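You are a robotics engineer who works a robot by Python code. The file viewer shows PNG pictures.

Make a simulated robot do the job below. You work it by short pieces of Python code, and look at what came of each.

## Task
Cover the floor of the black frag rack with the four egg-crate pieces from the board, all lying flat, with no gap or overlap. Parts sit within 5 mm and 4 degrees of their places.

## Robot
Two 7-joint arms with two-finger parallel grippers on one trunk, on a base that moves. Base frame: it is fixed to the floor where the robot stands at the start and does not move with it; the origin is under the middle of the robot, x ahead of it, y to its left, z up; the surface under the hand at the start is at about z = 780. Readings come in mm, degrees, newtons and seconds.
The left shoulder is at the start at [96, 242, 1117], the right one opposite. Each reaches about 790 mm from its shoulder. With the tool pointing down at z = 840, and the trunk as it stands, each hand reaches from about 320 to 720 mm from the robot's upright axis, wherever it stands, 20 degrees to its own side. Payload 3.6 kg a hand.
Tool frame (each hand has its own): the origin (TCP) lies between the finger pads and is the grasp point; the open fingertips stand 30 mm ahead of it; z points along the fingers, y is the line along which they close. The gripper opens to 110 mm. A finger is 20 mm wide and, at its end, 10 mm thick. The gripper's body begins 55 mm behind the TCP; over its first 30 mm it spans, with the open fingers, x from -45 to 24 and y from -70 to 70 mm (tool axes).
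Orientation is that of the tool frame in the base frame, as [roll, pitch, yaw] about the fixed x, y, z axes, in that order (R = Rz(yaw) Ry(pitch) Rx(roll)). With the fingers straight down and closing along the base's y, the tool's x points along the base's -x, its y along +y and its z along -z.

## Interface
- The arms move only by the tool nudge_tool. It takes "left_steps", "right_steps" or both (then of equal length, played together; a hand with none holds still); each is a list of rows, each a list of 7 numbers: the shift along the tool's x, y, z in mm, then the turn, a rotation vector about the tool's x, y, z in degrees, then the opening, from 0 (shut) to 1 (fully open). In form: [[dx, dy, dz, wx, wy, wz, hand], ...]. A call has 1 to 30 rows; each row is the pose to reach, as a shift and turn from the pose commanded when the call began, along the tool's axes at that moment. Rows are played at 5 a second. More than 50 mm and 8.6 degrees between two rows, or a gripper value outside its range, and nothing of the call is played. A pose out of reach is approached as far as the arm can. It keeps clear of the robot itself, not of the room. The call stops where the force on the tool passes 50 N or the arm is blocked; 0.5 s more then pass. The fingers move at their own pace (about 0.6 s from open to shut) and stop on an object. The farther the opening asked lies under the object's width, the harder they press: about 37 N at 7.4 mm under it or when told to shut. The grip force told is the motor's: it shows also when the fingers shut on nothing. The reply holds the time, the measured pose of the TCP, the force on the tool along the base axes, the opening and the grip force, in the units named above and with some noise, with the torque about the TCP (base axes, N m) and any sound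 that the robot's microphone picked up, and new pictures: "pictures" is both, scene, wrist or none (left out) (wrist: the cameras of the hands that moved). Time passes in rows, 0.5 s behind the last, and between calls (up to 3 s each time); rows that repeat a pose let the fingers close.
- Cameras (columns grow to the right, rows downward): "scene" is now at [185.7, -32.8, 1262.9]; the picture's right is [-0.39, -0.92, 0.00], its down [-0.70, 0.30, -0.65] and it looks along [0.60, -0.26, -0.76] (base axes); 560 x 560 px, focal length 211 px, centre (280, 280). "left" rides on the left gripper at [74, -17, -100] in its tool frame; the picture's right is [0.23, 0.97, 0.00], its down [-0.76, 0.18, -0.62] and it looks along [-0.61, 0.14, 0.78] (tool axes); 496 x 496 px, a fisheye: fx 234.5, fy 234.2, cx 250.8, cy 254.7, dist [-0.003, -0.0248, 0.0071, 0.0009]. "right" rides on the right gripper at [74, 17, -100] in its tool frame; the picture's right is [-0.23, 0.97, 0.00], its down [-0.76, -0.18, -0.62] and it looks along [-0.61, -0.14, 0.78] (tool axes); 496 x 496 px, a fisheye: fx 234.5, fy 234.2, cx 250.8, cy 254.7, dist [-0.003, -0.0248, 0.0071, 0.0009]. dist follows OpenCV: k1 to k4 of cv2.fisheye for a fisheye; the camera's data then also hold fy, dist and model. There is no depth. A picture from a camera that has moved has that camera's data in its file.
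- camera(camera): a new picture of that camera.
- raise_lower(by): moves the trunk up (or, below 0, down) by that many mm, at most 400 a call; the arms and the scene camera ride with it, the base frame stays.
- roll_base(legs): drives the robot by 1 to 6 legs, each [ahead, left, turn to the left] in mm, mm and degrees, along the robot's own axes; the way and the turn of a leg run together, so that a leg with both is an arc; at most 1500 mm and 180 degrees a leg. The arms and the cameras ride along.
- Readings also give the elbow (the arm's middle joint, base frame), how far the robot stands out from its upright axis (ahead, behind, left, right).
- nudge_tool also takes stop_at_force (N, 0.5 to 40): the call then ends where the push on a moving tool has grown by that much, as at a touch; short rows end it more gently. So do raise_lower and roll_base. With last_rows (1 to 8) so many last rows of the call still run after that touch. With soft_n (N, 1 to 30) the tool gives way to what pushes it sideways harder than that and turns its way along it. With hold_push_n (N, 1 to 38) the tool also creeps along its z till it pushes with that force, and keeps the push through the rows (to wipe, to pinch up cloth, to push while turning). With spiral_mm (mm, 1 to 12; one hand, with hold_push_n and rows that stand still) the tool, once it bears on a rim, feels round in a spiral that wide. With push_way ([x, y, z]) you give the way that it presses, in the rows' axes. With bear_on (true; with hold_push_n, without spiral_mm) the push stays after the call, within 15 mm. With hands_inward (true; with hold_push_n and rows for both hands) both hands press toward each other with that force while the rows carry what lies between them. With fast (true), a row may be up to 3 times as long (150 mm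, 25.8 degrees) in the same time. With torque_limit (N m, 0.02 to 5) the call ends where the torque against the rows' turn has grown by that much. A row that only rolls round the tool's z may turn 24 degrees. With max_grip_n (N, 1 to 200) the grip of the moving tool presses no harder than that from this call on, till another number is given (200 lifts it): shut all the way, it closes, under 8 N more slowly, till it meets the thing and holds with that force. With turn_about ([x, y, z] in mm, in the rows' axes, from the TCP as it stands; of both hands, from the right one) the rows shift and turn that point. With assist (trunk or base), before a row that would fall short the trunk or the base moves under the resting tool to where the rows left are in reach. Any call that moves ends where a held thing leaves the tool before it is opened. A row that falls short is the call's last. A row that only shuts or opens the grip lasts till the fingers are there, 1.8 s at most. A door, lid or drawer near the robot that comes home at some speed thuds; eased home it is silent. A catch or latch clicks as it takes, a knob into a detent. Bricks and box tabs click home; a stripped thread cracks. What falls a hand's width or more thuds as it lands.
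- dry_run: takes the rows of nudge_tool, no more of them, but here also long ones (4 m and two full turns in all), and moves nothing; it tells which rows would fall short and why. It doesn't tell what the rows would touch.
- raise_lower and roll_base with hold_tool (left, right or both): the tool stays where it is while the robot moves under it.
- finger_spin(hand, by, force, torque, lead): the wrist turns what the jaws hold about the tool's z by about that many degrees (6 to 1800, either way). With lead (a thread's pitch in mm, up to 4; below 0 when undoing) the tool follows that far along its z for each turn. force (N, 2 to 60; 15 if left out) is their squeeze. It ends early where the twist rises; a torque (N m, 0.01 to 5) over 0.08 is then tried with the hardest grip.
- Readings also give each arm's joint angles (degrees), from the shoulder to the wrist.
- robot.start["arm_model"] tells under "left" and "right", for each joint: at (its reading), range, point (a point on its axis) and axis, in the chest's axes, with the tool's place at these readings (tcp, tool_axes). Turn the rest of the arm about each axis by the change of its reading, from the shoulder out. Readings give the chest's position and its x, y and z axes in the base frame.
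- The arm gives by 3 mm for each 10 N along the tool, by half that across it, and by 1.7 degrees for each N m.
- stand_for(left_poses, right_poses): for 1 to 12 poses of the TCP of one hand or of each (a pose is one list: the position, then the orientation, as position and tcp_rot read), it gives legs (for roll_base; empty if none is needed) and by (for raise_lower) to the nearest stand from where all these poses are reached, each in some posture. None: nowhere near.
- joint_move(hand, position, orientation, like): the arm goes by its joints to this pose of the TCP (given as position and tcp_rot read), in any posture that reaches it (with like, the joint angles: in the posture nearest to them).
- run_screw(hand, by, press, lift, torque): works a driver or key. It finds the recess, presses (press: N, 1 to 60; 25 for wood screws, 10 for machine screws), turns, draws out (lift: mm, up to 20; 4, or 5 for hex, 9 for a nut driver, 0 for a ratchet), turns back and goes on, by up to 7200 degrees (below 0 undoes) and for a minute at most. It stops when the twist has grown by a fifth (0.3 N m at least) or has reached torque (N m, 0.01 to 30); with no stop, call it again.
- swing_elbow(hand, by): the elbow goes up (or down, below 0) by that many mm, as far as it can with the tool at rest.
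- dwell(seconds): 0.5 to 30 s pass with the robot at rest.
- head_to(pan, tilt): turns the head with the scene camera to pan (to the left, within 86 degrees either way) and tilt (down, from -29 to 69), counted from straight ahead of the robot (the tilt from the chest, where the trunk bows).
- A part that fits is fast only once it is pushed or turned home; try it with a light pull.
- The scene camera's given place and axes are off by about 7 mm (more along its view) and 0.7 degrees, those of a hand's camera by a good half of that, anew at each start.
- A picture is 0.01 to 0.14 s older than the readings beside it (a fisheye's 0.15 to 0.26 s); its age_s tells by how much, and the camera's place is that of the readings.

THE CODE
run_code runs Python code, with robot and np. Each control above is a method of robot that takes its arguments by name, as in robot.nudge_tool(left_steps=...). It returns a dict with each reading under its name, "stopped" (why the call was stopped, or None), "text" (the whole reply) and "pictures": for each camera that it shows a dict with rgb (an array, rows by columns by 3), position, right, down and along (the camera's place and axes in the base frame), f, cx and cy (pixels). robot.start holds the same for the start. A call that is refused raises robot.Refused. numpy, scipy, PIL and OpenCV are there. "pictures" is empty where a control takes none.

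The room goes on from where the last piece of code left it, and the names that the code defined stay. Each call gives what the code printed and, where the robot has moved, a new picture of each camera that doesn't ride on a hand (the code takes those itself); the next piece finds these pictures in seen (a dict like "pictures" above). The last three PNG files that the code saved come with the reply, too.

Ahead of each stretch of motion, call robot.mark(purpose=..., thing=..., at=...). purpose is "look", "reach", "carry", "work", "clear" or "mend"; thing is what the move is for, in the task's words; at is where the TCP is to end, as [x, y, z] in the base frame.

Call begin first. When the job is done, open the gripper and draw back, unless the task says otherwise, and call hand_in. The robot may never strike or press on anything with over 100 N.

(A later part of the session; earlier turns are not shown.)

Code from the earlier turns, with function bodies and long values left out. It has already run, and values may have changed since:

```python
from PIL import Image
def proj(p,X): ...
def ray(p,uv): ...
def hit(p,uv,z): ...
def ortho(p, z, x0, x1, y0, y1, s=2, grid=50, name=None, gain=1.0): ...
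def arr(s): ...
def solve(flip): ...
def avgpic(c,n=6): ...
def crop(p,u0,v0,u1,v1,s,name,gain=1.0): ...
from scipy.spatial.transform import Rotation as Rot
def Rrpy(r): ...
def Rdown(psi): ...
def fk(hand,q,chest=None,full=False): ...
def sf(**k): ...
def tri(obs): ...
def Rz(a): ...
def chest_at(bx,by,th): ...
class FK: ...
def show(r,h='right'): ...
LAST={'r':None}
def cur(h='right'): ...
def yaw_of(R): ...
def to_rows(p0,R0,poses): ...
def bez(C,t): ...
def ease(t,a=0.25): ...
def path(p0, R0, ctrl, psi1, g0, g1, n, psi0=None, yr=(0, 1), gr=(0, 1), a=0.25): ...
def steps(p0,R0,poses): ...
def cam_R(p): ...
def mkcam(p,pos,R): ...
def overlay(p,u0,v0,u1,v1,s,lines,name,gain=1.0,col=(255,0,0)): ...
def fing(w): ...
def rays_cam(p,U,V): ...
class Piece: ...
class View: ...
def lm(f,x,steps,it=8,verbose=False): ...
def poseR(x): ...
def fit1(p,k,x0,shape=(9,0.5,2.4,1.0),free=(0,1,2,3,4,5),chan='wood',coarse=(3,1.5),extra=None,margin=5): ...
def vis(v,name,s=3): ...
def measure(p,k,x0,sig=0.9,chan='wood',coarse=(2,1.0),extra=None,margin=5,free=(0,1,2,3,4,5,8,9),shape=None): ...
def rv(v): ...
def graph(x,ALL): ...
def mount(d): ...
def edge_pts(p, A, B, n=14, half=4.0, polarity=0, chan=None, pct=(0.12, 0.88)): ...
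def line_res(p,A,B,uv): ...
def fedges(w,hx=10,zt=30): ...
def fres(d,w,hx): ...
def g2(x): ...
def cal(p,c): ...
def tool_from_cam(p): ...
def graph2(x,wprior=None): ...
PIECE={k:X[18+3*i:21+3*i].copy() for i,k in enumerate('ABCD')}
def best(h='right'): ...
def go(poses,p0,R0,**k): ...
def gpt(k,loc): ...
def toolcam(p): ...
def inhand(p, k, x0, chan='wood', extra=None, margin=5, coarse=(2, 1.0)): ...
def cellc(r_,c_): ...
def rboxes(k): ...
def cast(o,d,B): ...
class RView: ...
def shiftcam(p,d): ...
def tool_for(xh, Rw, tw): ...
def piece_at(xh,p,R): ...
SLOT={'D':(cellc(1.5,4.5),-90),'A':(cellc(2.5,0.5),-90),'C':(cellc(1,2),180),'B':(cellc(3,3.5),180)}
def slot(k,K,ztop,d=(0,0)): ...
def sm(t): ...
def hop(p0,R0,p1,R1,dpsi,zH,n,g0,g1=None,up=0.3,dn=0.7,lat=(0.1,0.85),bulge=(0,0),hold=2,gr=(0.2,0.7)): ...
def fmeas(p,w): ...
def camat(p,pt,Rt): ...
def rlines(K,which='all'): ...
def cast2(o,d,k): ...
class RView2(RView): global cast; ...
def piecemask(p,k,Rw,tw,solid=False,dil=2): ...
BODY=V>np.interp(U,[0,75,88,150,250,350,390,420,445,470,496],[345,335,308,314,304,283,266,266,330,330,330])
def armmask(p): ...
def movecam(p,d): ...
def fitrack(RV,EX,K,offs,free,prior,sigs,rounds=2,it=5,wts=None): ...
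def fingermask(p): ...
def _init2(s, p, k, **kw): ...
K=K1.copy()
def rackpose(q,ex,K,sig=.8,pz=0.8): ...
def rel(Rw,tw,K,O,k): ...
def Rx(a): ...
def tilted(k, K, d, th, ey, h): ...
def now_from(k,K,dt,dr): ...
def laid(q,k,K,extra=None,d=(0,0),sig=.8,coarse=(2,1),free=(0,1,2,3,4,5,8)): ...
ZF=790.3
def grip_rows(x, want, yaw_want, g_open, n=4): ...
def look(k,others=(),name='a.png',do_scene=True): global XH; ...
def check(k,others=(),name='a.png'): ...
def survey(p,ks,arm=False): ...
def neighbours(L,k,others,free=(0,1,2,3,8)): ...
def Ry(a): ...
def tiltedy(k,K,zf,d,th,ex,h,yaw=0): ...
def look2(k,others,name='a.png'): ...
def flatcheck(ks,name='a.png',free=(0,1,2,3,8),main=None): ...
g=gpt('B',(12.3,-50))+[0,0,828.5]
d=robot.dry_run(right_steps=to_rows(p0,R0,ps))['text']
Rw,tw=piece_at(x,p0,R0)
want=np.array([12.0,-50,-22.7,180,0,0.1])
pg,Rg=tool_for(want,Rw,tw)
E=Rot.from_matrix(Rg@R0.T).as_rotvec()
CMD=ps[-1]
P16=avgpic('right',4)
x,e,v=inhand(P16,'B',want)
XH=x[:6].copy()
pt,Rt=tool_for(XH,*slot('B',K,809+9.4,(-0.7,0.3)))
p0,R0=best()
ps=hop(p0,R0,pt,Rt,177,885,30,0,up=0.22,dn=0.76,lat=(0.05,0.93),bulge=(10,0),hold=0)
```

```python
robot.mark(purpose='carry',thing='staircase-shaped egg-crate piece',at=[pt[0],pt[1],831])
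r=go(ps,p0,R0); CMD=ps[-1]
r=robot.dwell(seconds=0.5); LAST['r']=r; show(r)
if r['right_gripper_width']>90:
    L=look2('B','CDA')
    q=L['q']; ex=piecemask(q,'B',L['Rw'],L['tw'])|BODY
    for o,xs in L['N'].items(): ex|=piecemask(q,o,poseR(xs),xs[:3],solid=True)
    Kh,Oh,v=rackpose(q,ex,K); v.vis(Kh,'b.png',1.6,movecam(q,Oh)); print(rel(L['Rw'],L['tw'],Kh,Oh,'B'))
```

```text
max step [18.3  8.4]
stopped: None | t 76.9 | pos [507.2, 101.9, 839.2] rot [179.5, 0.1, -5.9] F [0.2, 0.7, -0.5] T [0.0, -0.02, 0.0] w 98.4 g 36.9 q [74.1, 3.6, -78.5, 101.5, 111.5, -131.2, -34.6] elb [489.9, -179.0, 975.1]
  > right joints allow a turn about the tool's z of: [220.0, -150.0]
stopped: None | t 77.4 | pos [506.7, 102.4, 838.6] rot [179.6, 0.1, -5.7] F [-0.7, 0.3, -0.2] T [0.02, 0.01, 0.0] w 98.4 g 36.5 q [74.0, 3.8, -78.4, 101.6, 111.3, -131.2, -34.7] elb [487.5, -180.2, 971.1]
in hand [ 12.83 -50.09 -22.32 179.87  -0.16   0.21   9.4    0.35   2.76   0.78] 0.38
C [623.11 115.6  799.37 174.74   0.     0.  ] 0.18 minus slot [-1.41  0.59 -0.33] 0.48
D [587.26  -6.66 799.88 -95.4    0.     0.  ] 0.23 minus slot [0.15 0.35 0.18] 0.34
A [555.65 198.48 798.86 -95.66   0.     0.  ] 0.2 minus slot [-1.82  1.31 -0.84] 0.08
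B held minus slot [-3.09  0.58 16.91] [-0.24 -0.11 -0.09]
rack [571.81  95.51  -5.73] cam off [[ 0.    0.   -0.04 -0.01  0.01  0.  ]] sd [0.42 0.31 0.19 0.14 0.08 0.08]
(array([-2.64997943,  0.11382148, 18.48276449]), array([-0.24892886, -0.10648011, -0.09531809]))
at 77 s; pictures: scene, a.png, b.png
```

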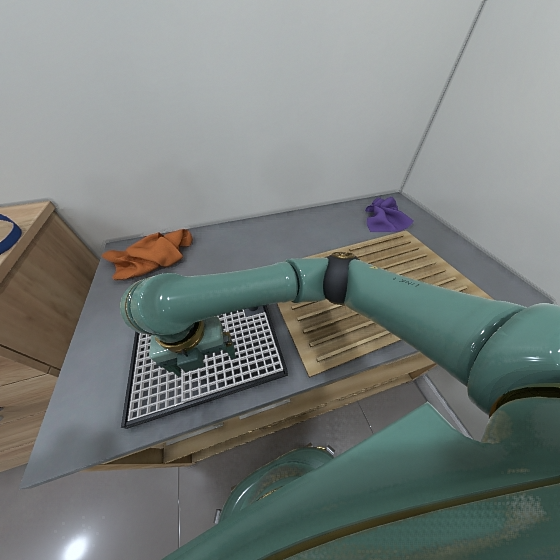

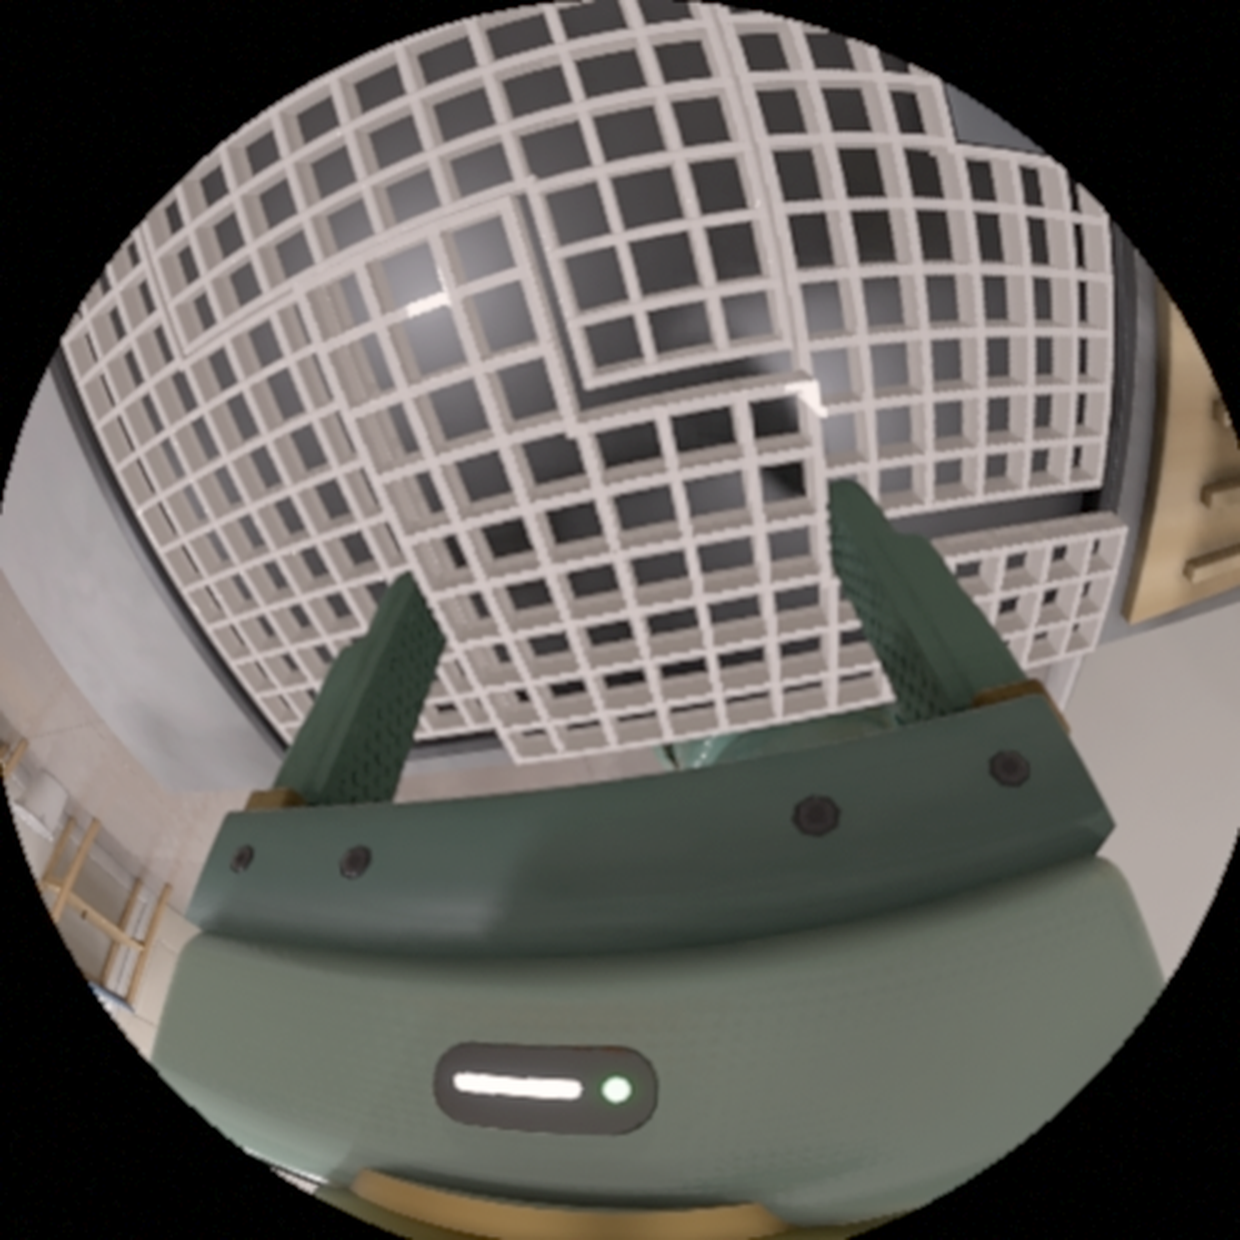

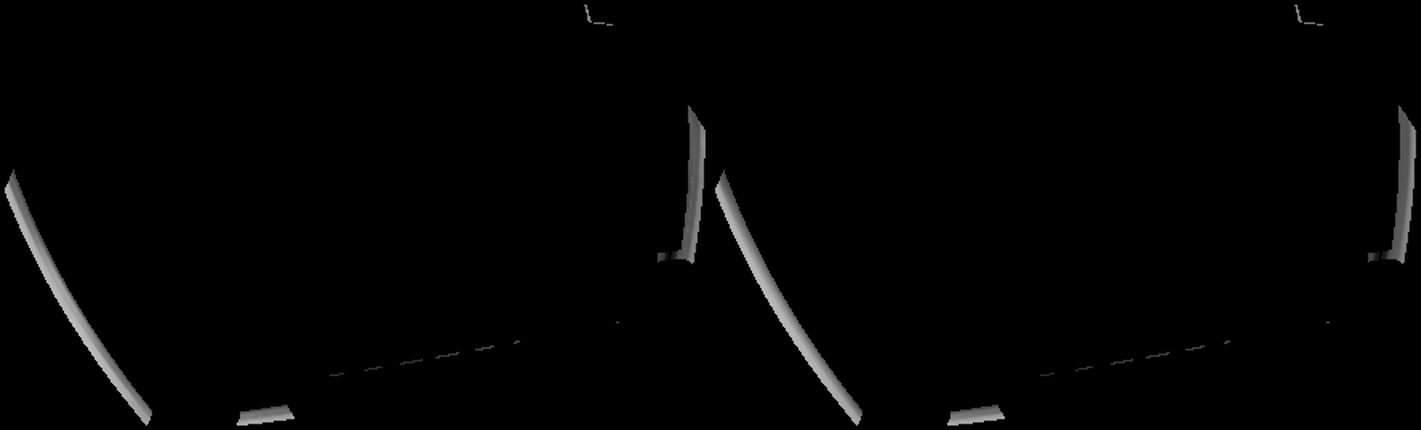

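```python
XH=L['x'][:6].copy(); p0,R0=cur(); A=Rz(K[2])
Rn=A@rv([0.05,0.1,0.18])@A.T@L['Rw']
ps=[]
for h,u in ((1,.6),(2.3,1),(3.8,1),(5.2,1),(6.4,1),(7.4,1),(8.4,1),(9.4,1),(10.4,1),(11.2,1)):
    ps.append((*tool_for(XH,Rn,L['tw']+A@np.array([1.7*u,0.1*u,-h])),0))
r=go(ps,p0,R0,stop_at_force=2.5)
L=look2('B','CDA')
```

```text
max step [1.5 0.2]
stopped: stopped in row 9 (right hand): the force on the tool changed by as much as was asked; the commanded pose now lies on the row's line, as far along as the tool got | t 79.7 | pos [509.3, 102.4, 828.8] rot [179.8, 0.5, -5.6] F [1.1, 0.5, 1.9] T [0.1, -0.05, -0.1] w 98.4 g 36.5 q [72.3, 3.8, -78.1, 100.6, 109.3, -130.5, -36.7] elb [484.2, -182.7, 965.3]
  > right joints allow a turn about the tool's z of: [220.0, -150.0]
  > stopped in row 9 (right hand): the force on the tool changed by as much as was asked; the commanded pose now lies on the row's line, as far along as the tool got
in hand [ 12.82 -50.09 -22.32 179.85  -0.19   0.22   9.4    0.35   2.76   0.8 ] 0.35
C [624.01 114.75 798.45 174.62   0.     0.  ] 0.18 minus slot [-0.42 -0.17 -1.25] 0.36
D [587.9   -7.38 799.21 -95.51   0.     0.  ] 0.23 minus slot [ 0.86 -0.29 -0.49] 0.23
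A [556.71 197.93 797.92 -95.85   0.     0.  ] 0.21 minus slot [-0.71  0.87 -1.78] -0.11
B held minus slot [-0.57  0.93  6.84] [-0.01  0.28 -0.  ]
at 80 s; pictures: scene, a.png
```

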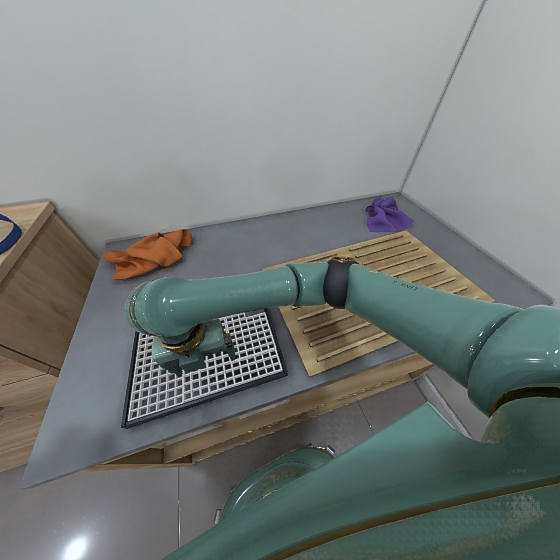

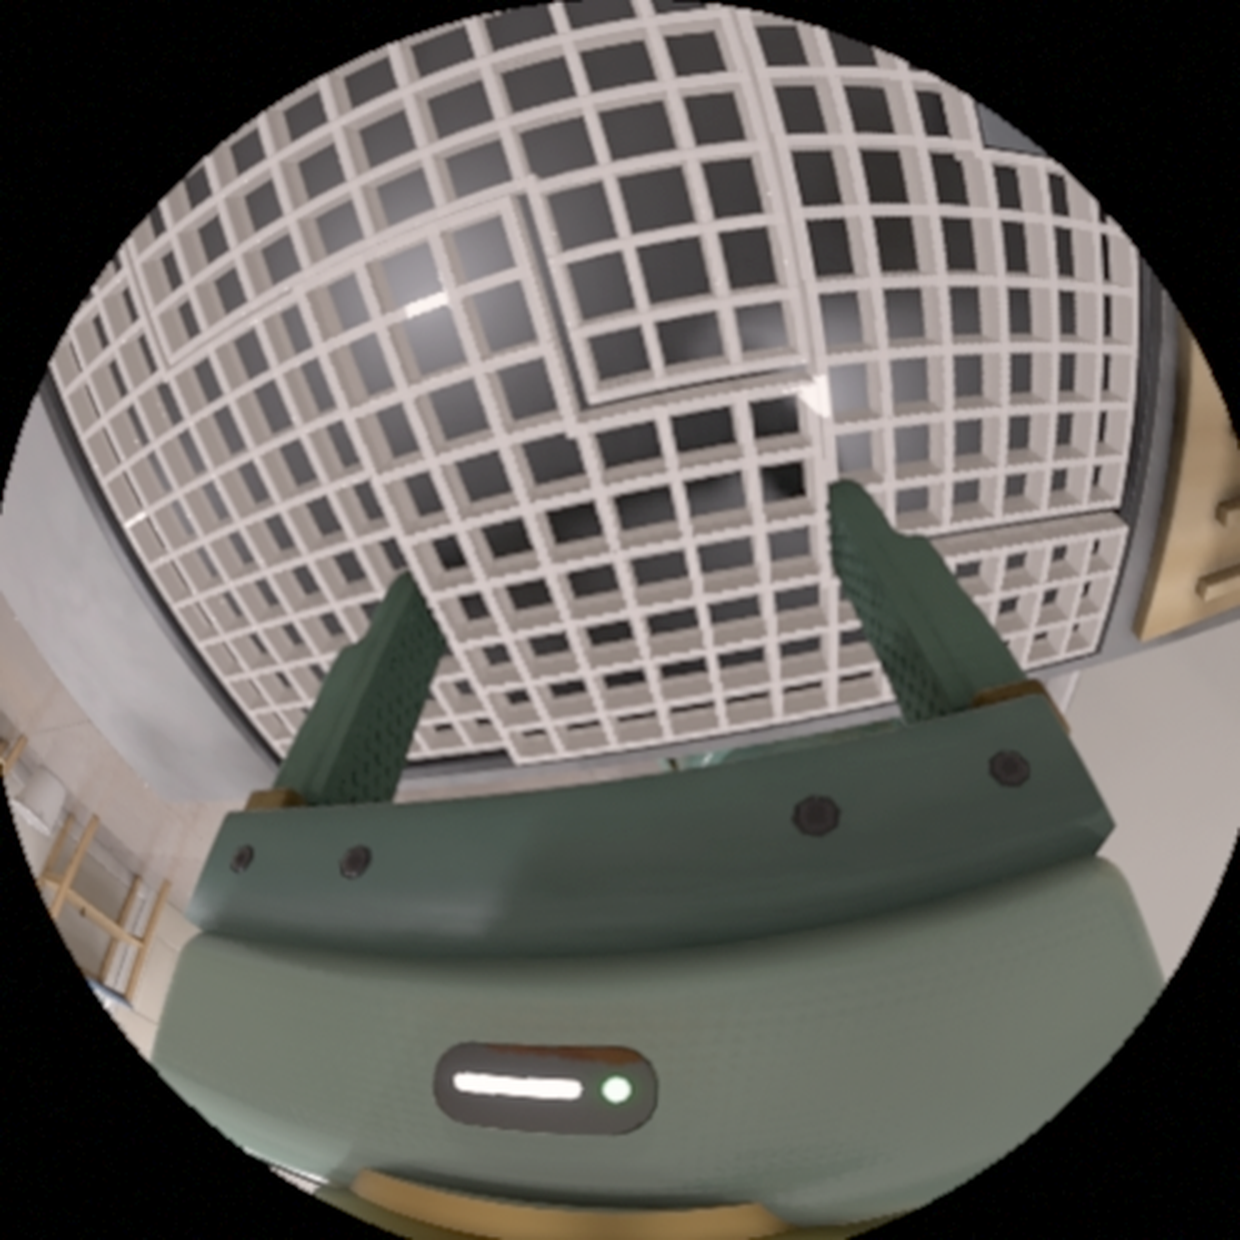

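```python
p0,R0=cur(); ps=[(p0+[0,0,0.5],R0,0.96),(p0+[0,0,1.0],R0,0.96),(p0+[0,0,1.5],R0,0.96)]
r=go(ps,p0,R0); CMD=ps[-1]
q,N=flatcheck('BCDA')
```

```text
max step [0.5 0. ]
stopped: None | t 80.8 | pos [509.1, 102.1, 831.5] rot [179.8, 0.5, -5.6] F [-0.5, -0.1, 0.1] T [-0.01, -0.01, 0.01] w 105.1 g 0.1 q [72.8, 3.8, -78.1, 100.8, 109.9, -130.6, -36.4] elb [487.9, -178.0, 966.7]
  > right joints allow a turn about the tool's z of: [220.0, -150.0]
B [517.27  50.83 800.46 174.18   0.19  -0.07] 0.28 minus slot [-0.24  0.56  0.76] -0.08
C [624.39 114.66 800.31 174.62   0.22   0.17] 0.17 minus slot [-0.04 -0.22  0.61] 0.36
D [588.3   -7.46 801.08 -95.51   0.09  -0.09] 0.24 minus slot [ 1.27 -0.34  1.38] 0.23
A [557.1  197.79 799.77 -95.81  -0.05  -0.07] 0.2 minus slot [-0.3   0.77  0.07] -0.07
at 81 s; pictures: scene, a.png
```

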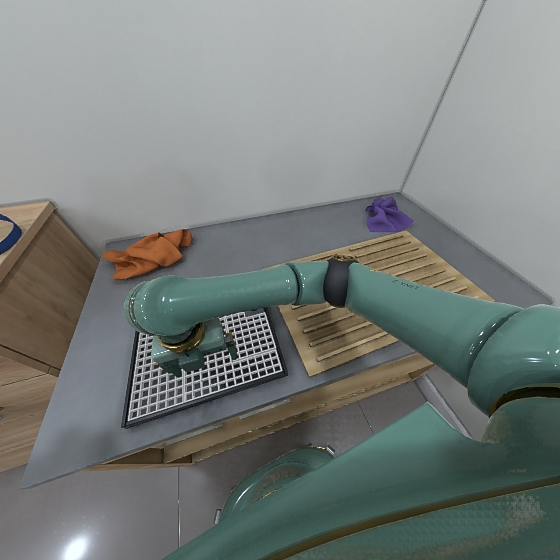

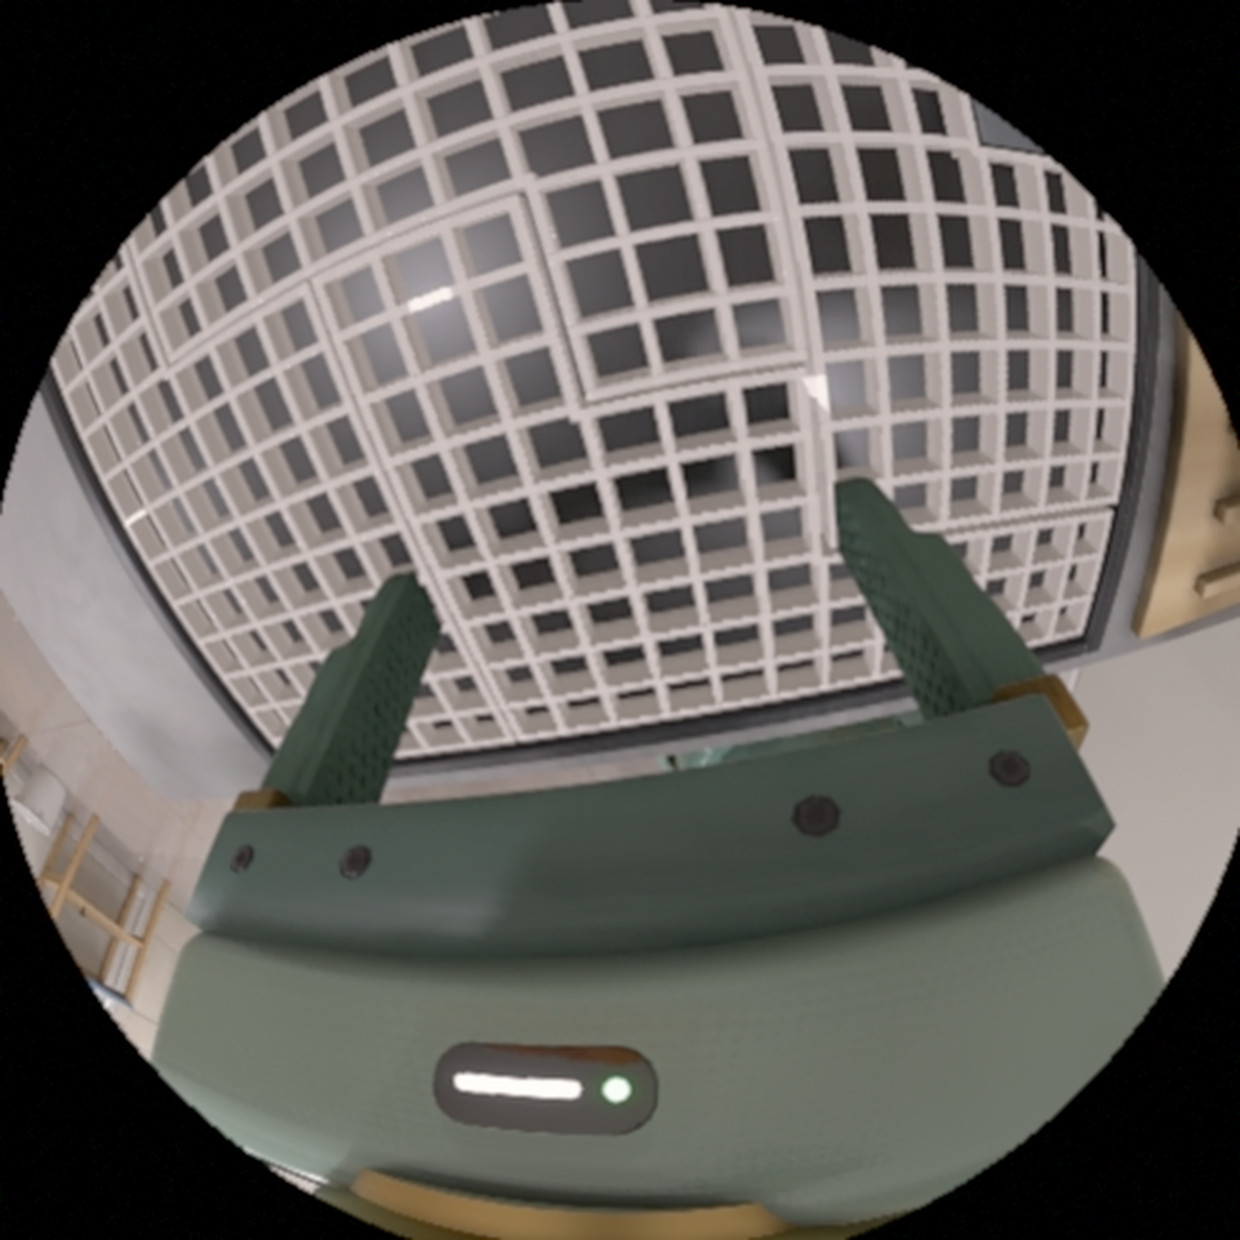

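```python
p0,R0=CMD[0].copy(),CMD[1]; pe=np.array([520,-230,960.])
ps=path(p0,R0,[p0+[0,0,90],p0+[0,-40,130],pe],-50,0.96,1,15,psi0=-6,yr=(0.2,1),gr=(0.15,0.3))
print(steps(p0,R0,ps)); d=robot.dry_run(right_steps=to_rows(p0,R0,ps))['text']; print(d)
if d.startswith('every row'):
    robot.mark(purpose='clear',thing='egg-crate pieces in the frag rack',at=pe.tolist())
    r=go(ps+[ps[-1]],p0,R0)
    PE=avgpic('scene',6)
    s,Ks,Os,fits=survey(PE,'DACB',arm=True)
    ortho(s,798.5,400,740,-100,290,s=3,name='a.png',gain=1.3)
    crop(PE,100,270,310,440,6,'b.png',1.3)
```

```text
[55.   4.4]
every row is in reach
Traceback (most recent call last):
  File "code54", line 7, in <module>
    r=go(ps+[ps[-1]],p0,R0)
  File "code22", line 9, in go
    st=steps(p0,R0,poses); r=robot.nudge_tool(right_steps=to_rows(p0,R0,poses),**k); LAST['r']=r; print('max step',st); show(r); return r
                             ~~~~~~~~~~~~~~~~^^^^^^^^^^^^^^^^^^^^^^^^^^^^^^^^^^^^^^
Refused: row 12 steps farther than a row can; nothing moved
at 81 s; pictures: scene
```

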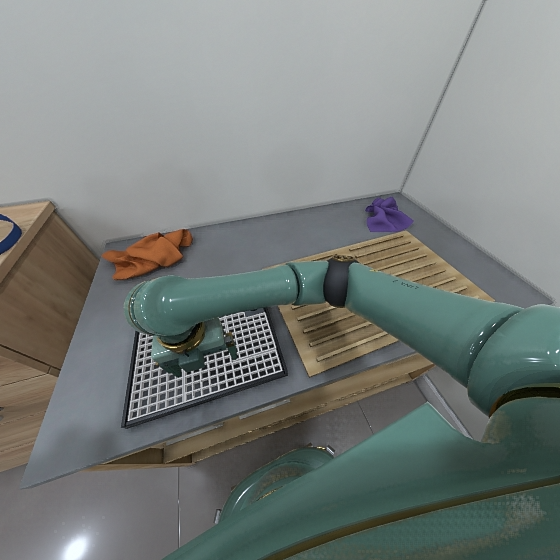

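```python
ps=path(p0,R0,[p0+[0,0,90],p0+[0,-40,130],pe],-50,0.96,1,19,psi0=-6,yr=(0.2,1),gr=(0.15,0.3),a=0.3)
print(steps(p0,R0,ps))
r=go(ps+[ps[-1]],p0,R0)
PE=avgpic('scene',6)
s,Ks,Os,fits=survey(PE,'DACB',arm=True)
ortho(s,798.5,400,740,-100,290,s=3,name='a.png',gain=1.3)
crop(PE,100,270,310,440,6,'b.png',1.3)
```

```text
[43.3  3.4]
max step [43.3  3.4]
stopped: None | t 85.0 | pos [519.0, -232.5, 962.4] rot [-180.0, -0.2, -49.7] F [0.8, 0.1, -0.3] T [-0.02, -0.01, 0.02] w 109.2 g 0.1 q [91.0, 67.0, -69.0, 129.2, 137.3, -125.9, -24.3] elb [358.1, -460.8, 1096.2]
  > right joints allow a turn about the tool's z of: [210.0, -170.0]
rack [572.14  93.12  -5.75] cam off [[ 0.    0.    0.89  0.03 -0.04  0.  ]] sd [0.22 0.2  0.06 0.31 0.1  0.09]
D [588.07  -8.82 797.95 -95.47   0.     0.  ] minus slot [1.07 0.17 0.7 ] [ 0.03 -0.03  0.28]
A [556.85 196.33 797.66 -95.92   0.     0.  ] minus slot [-0.55  1.16  0.49] [ 0.03 -0.03 -0.17]
C [623.87 113.41 798.71 174.57   0.     0.  ] minus slot [-0.56  0.37  1.54] [ 0.03 -0.03  0.32]
B [516.75  49.53 798.24 174.19   0.     0.  ] minus slot [-0.74  1.08  0.97] [ 0.03 -0.03 -0.06]
at 85 s; pictures: scene, a.png, b.png
```

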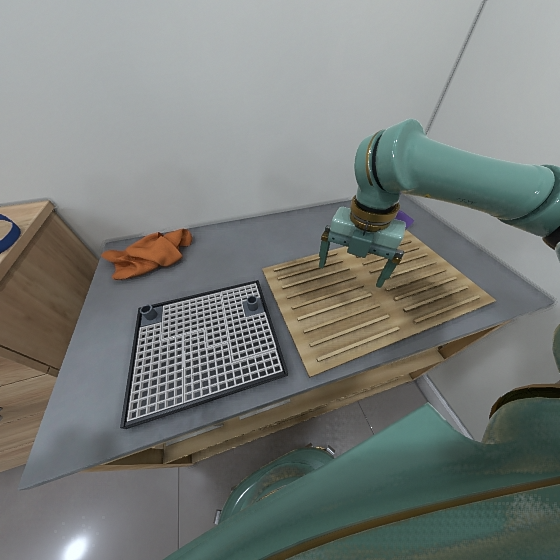

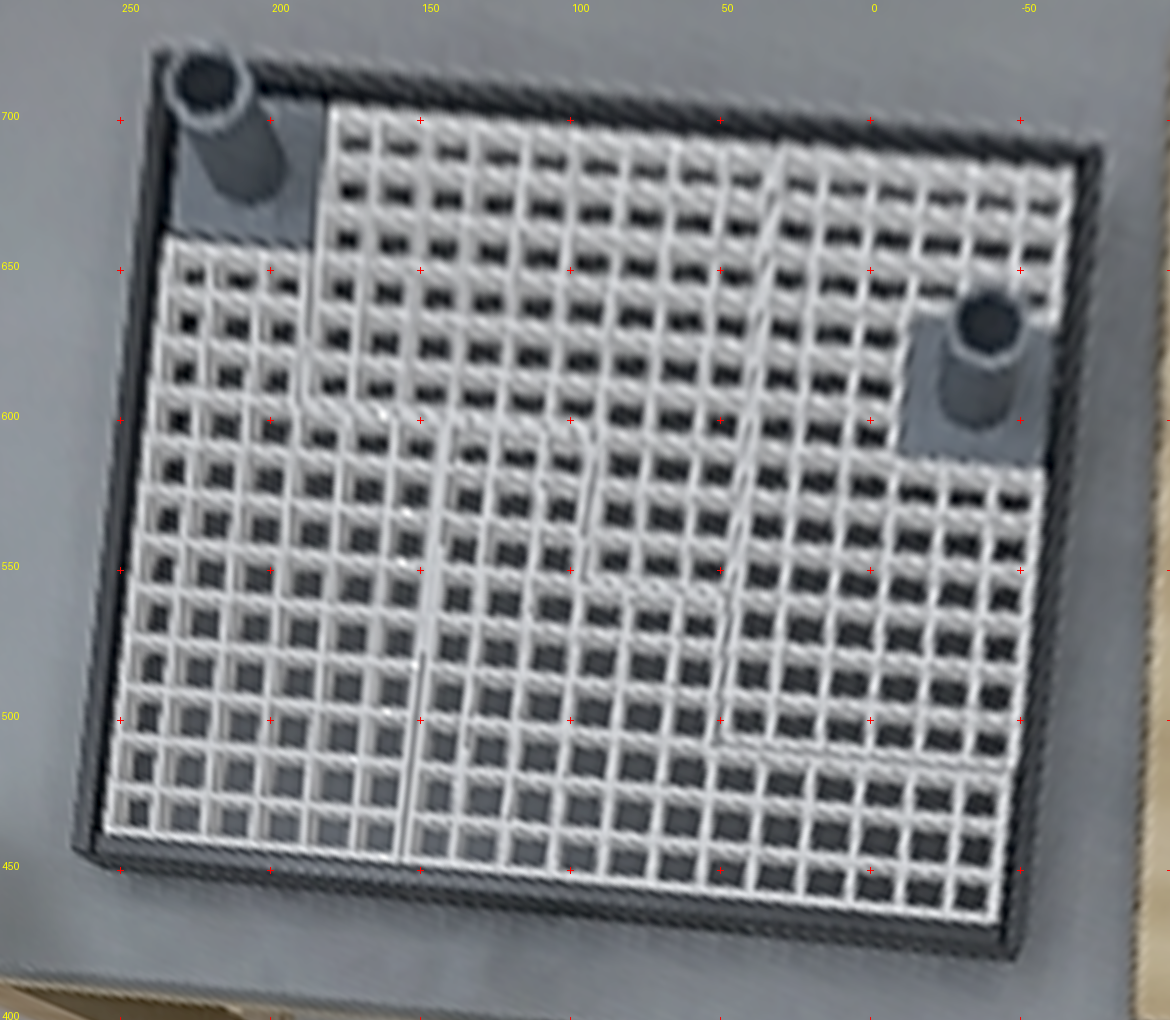

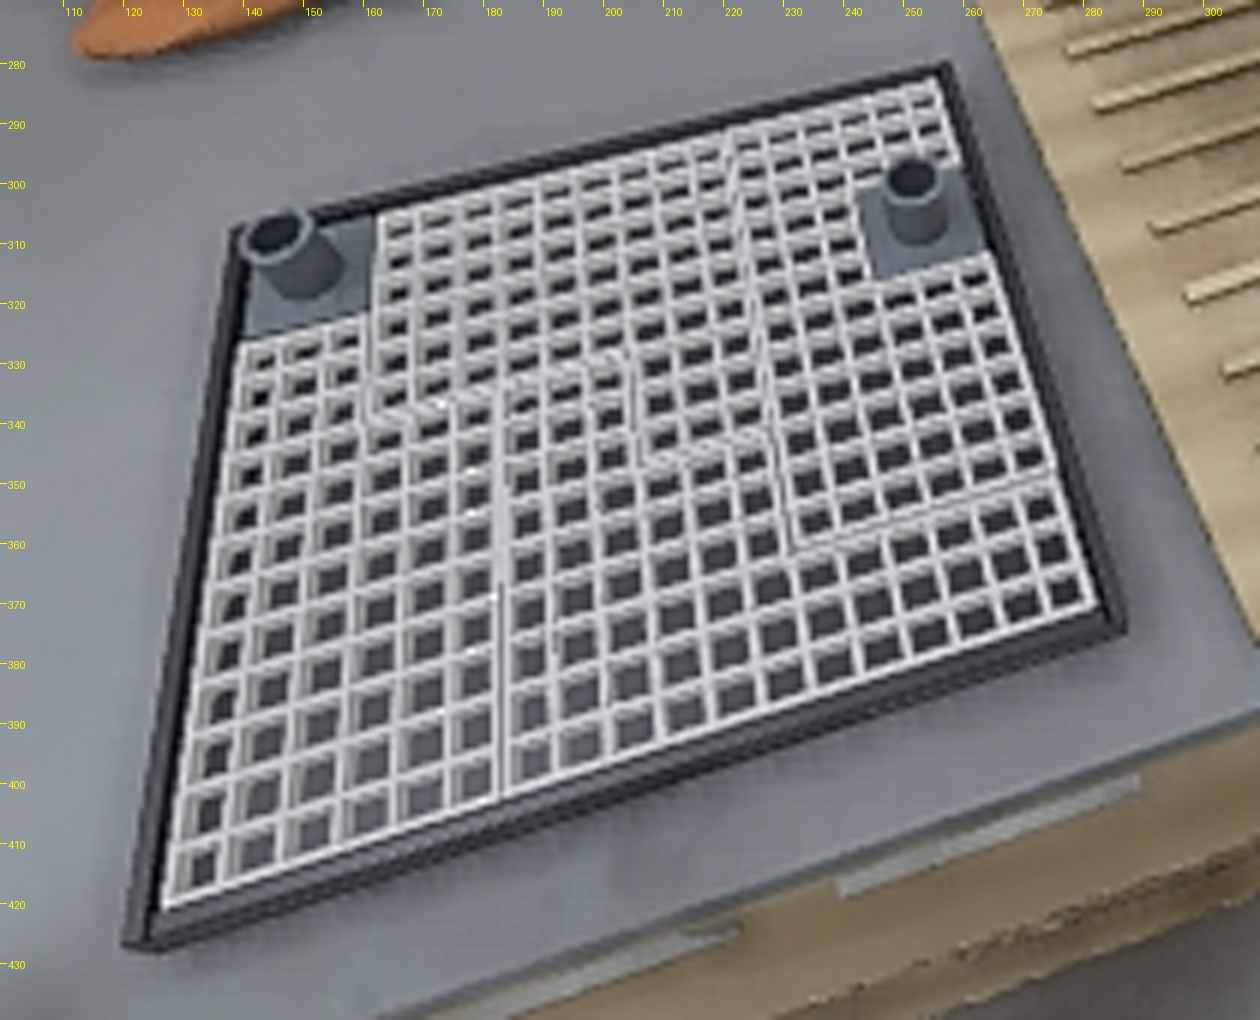

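Request:
hand_in()

```text
Handed in.
```

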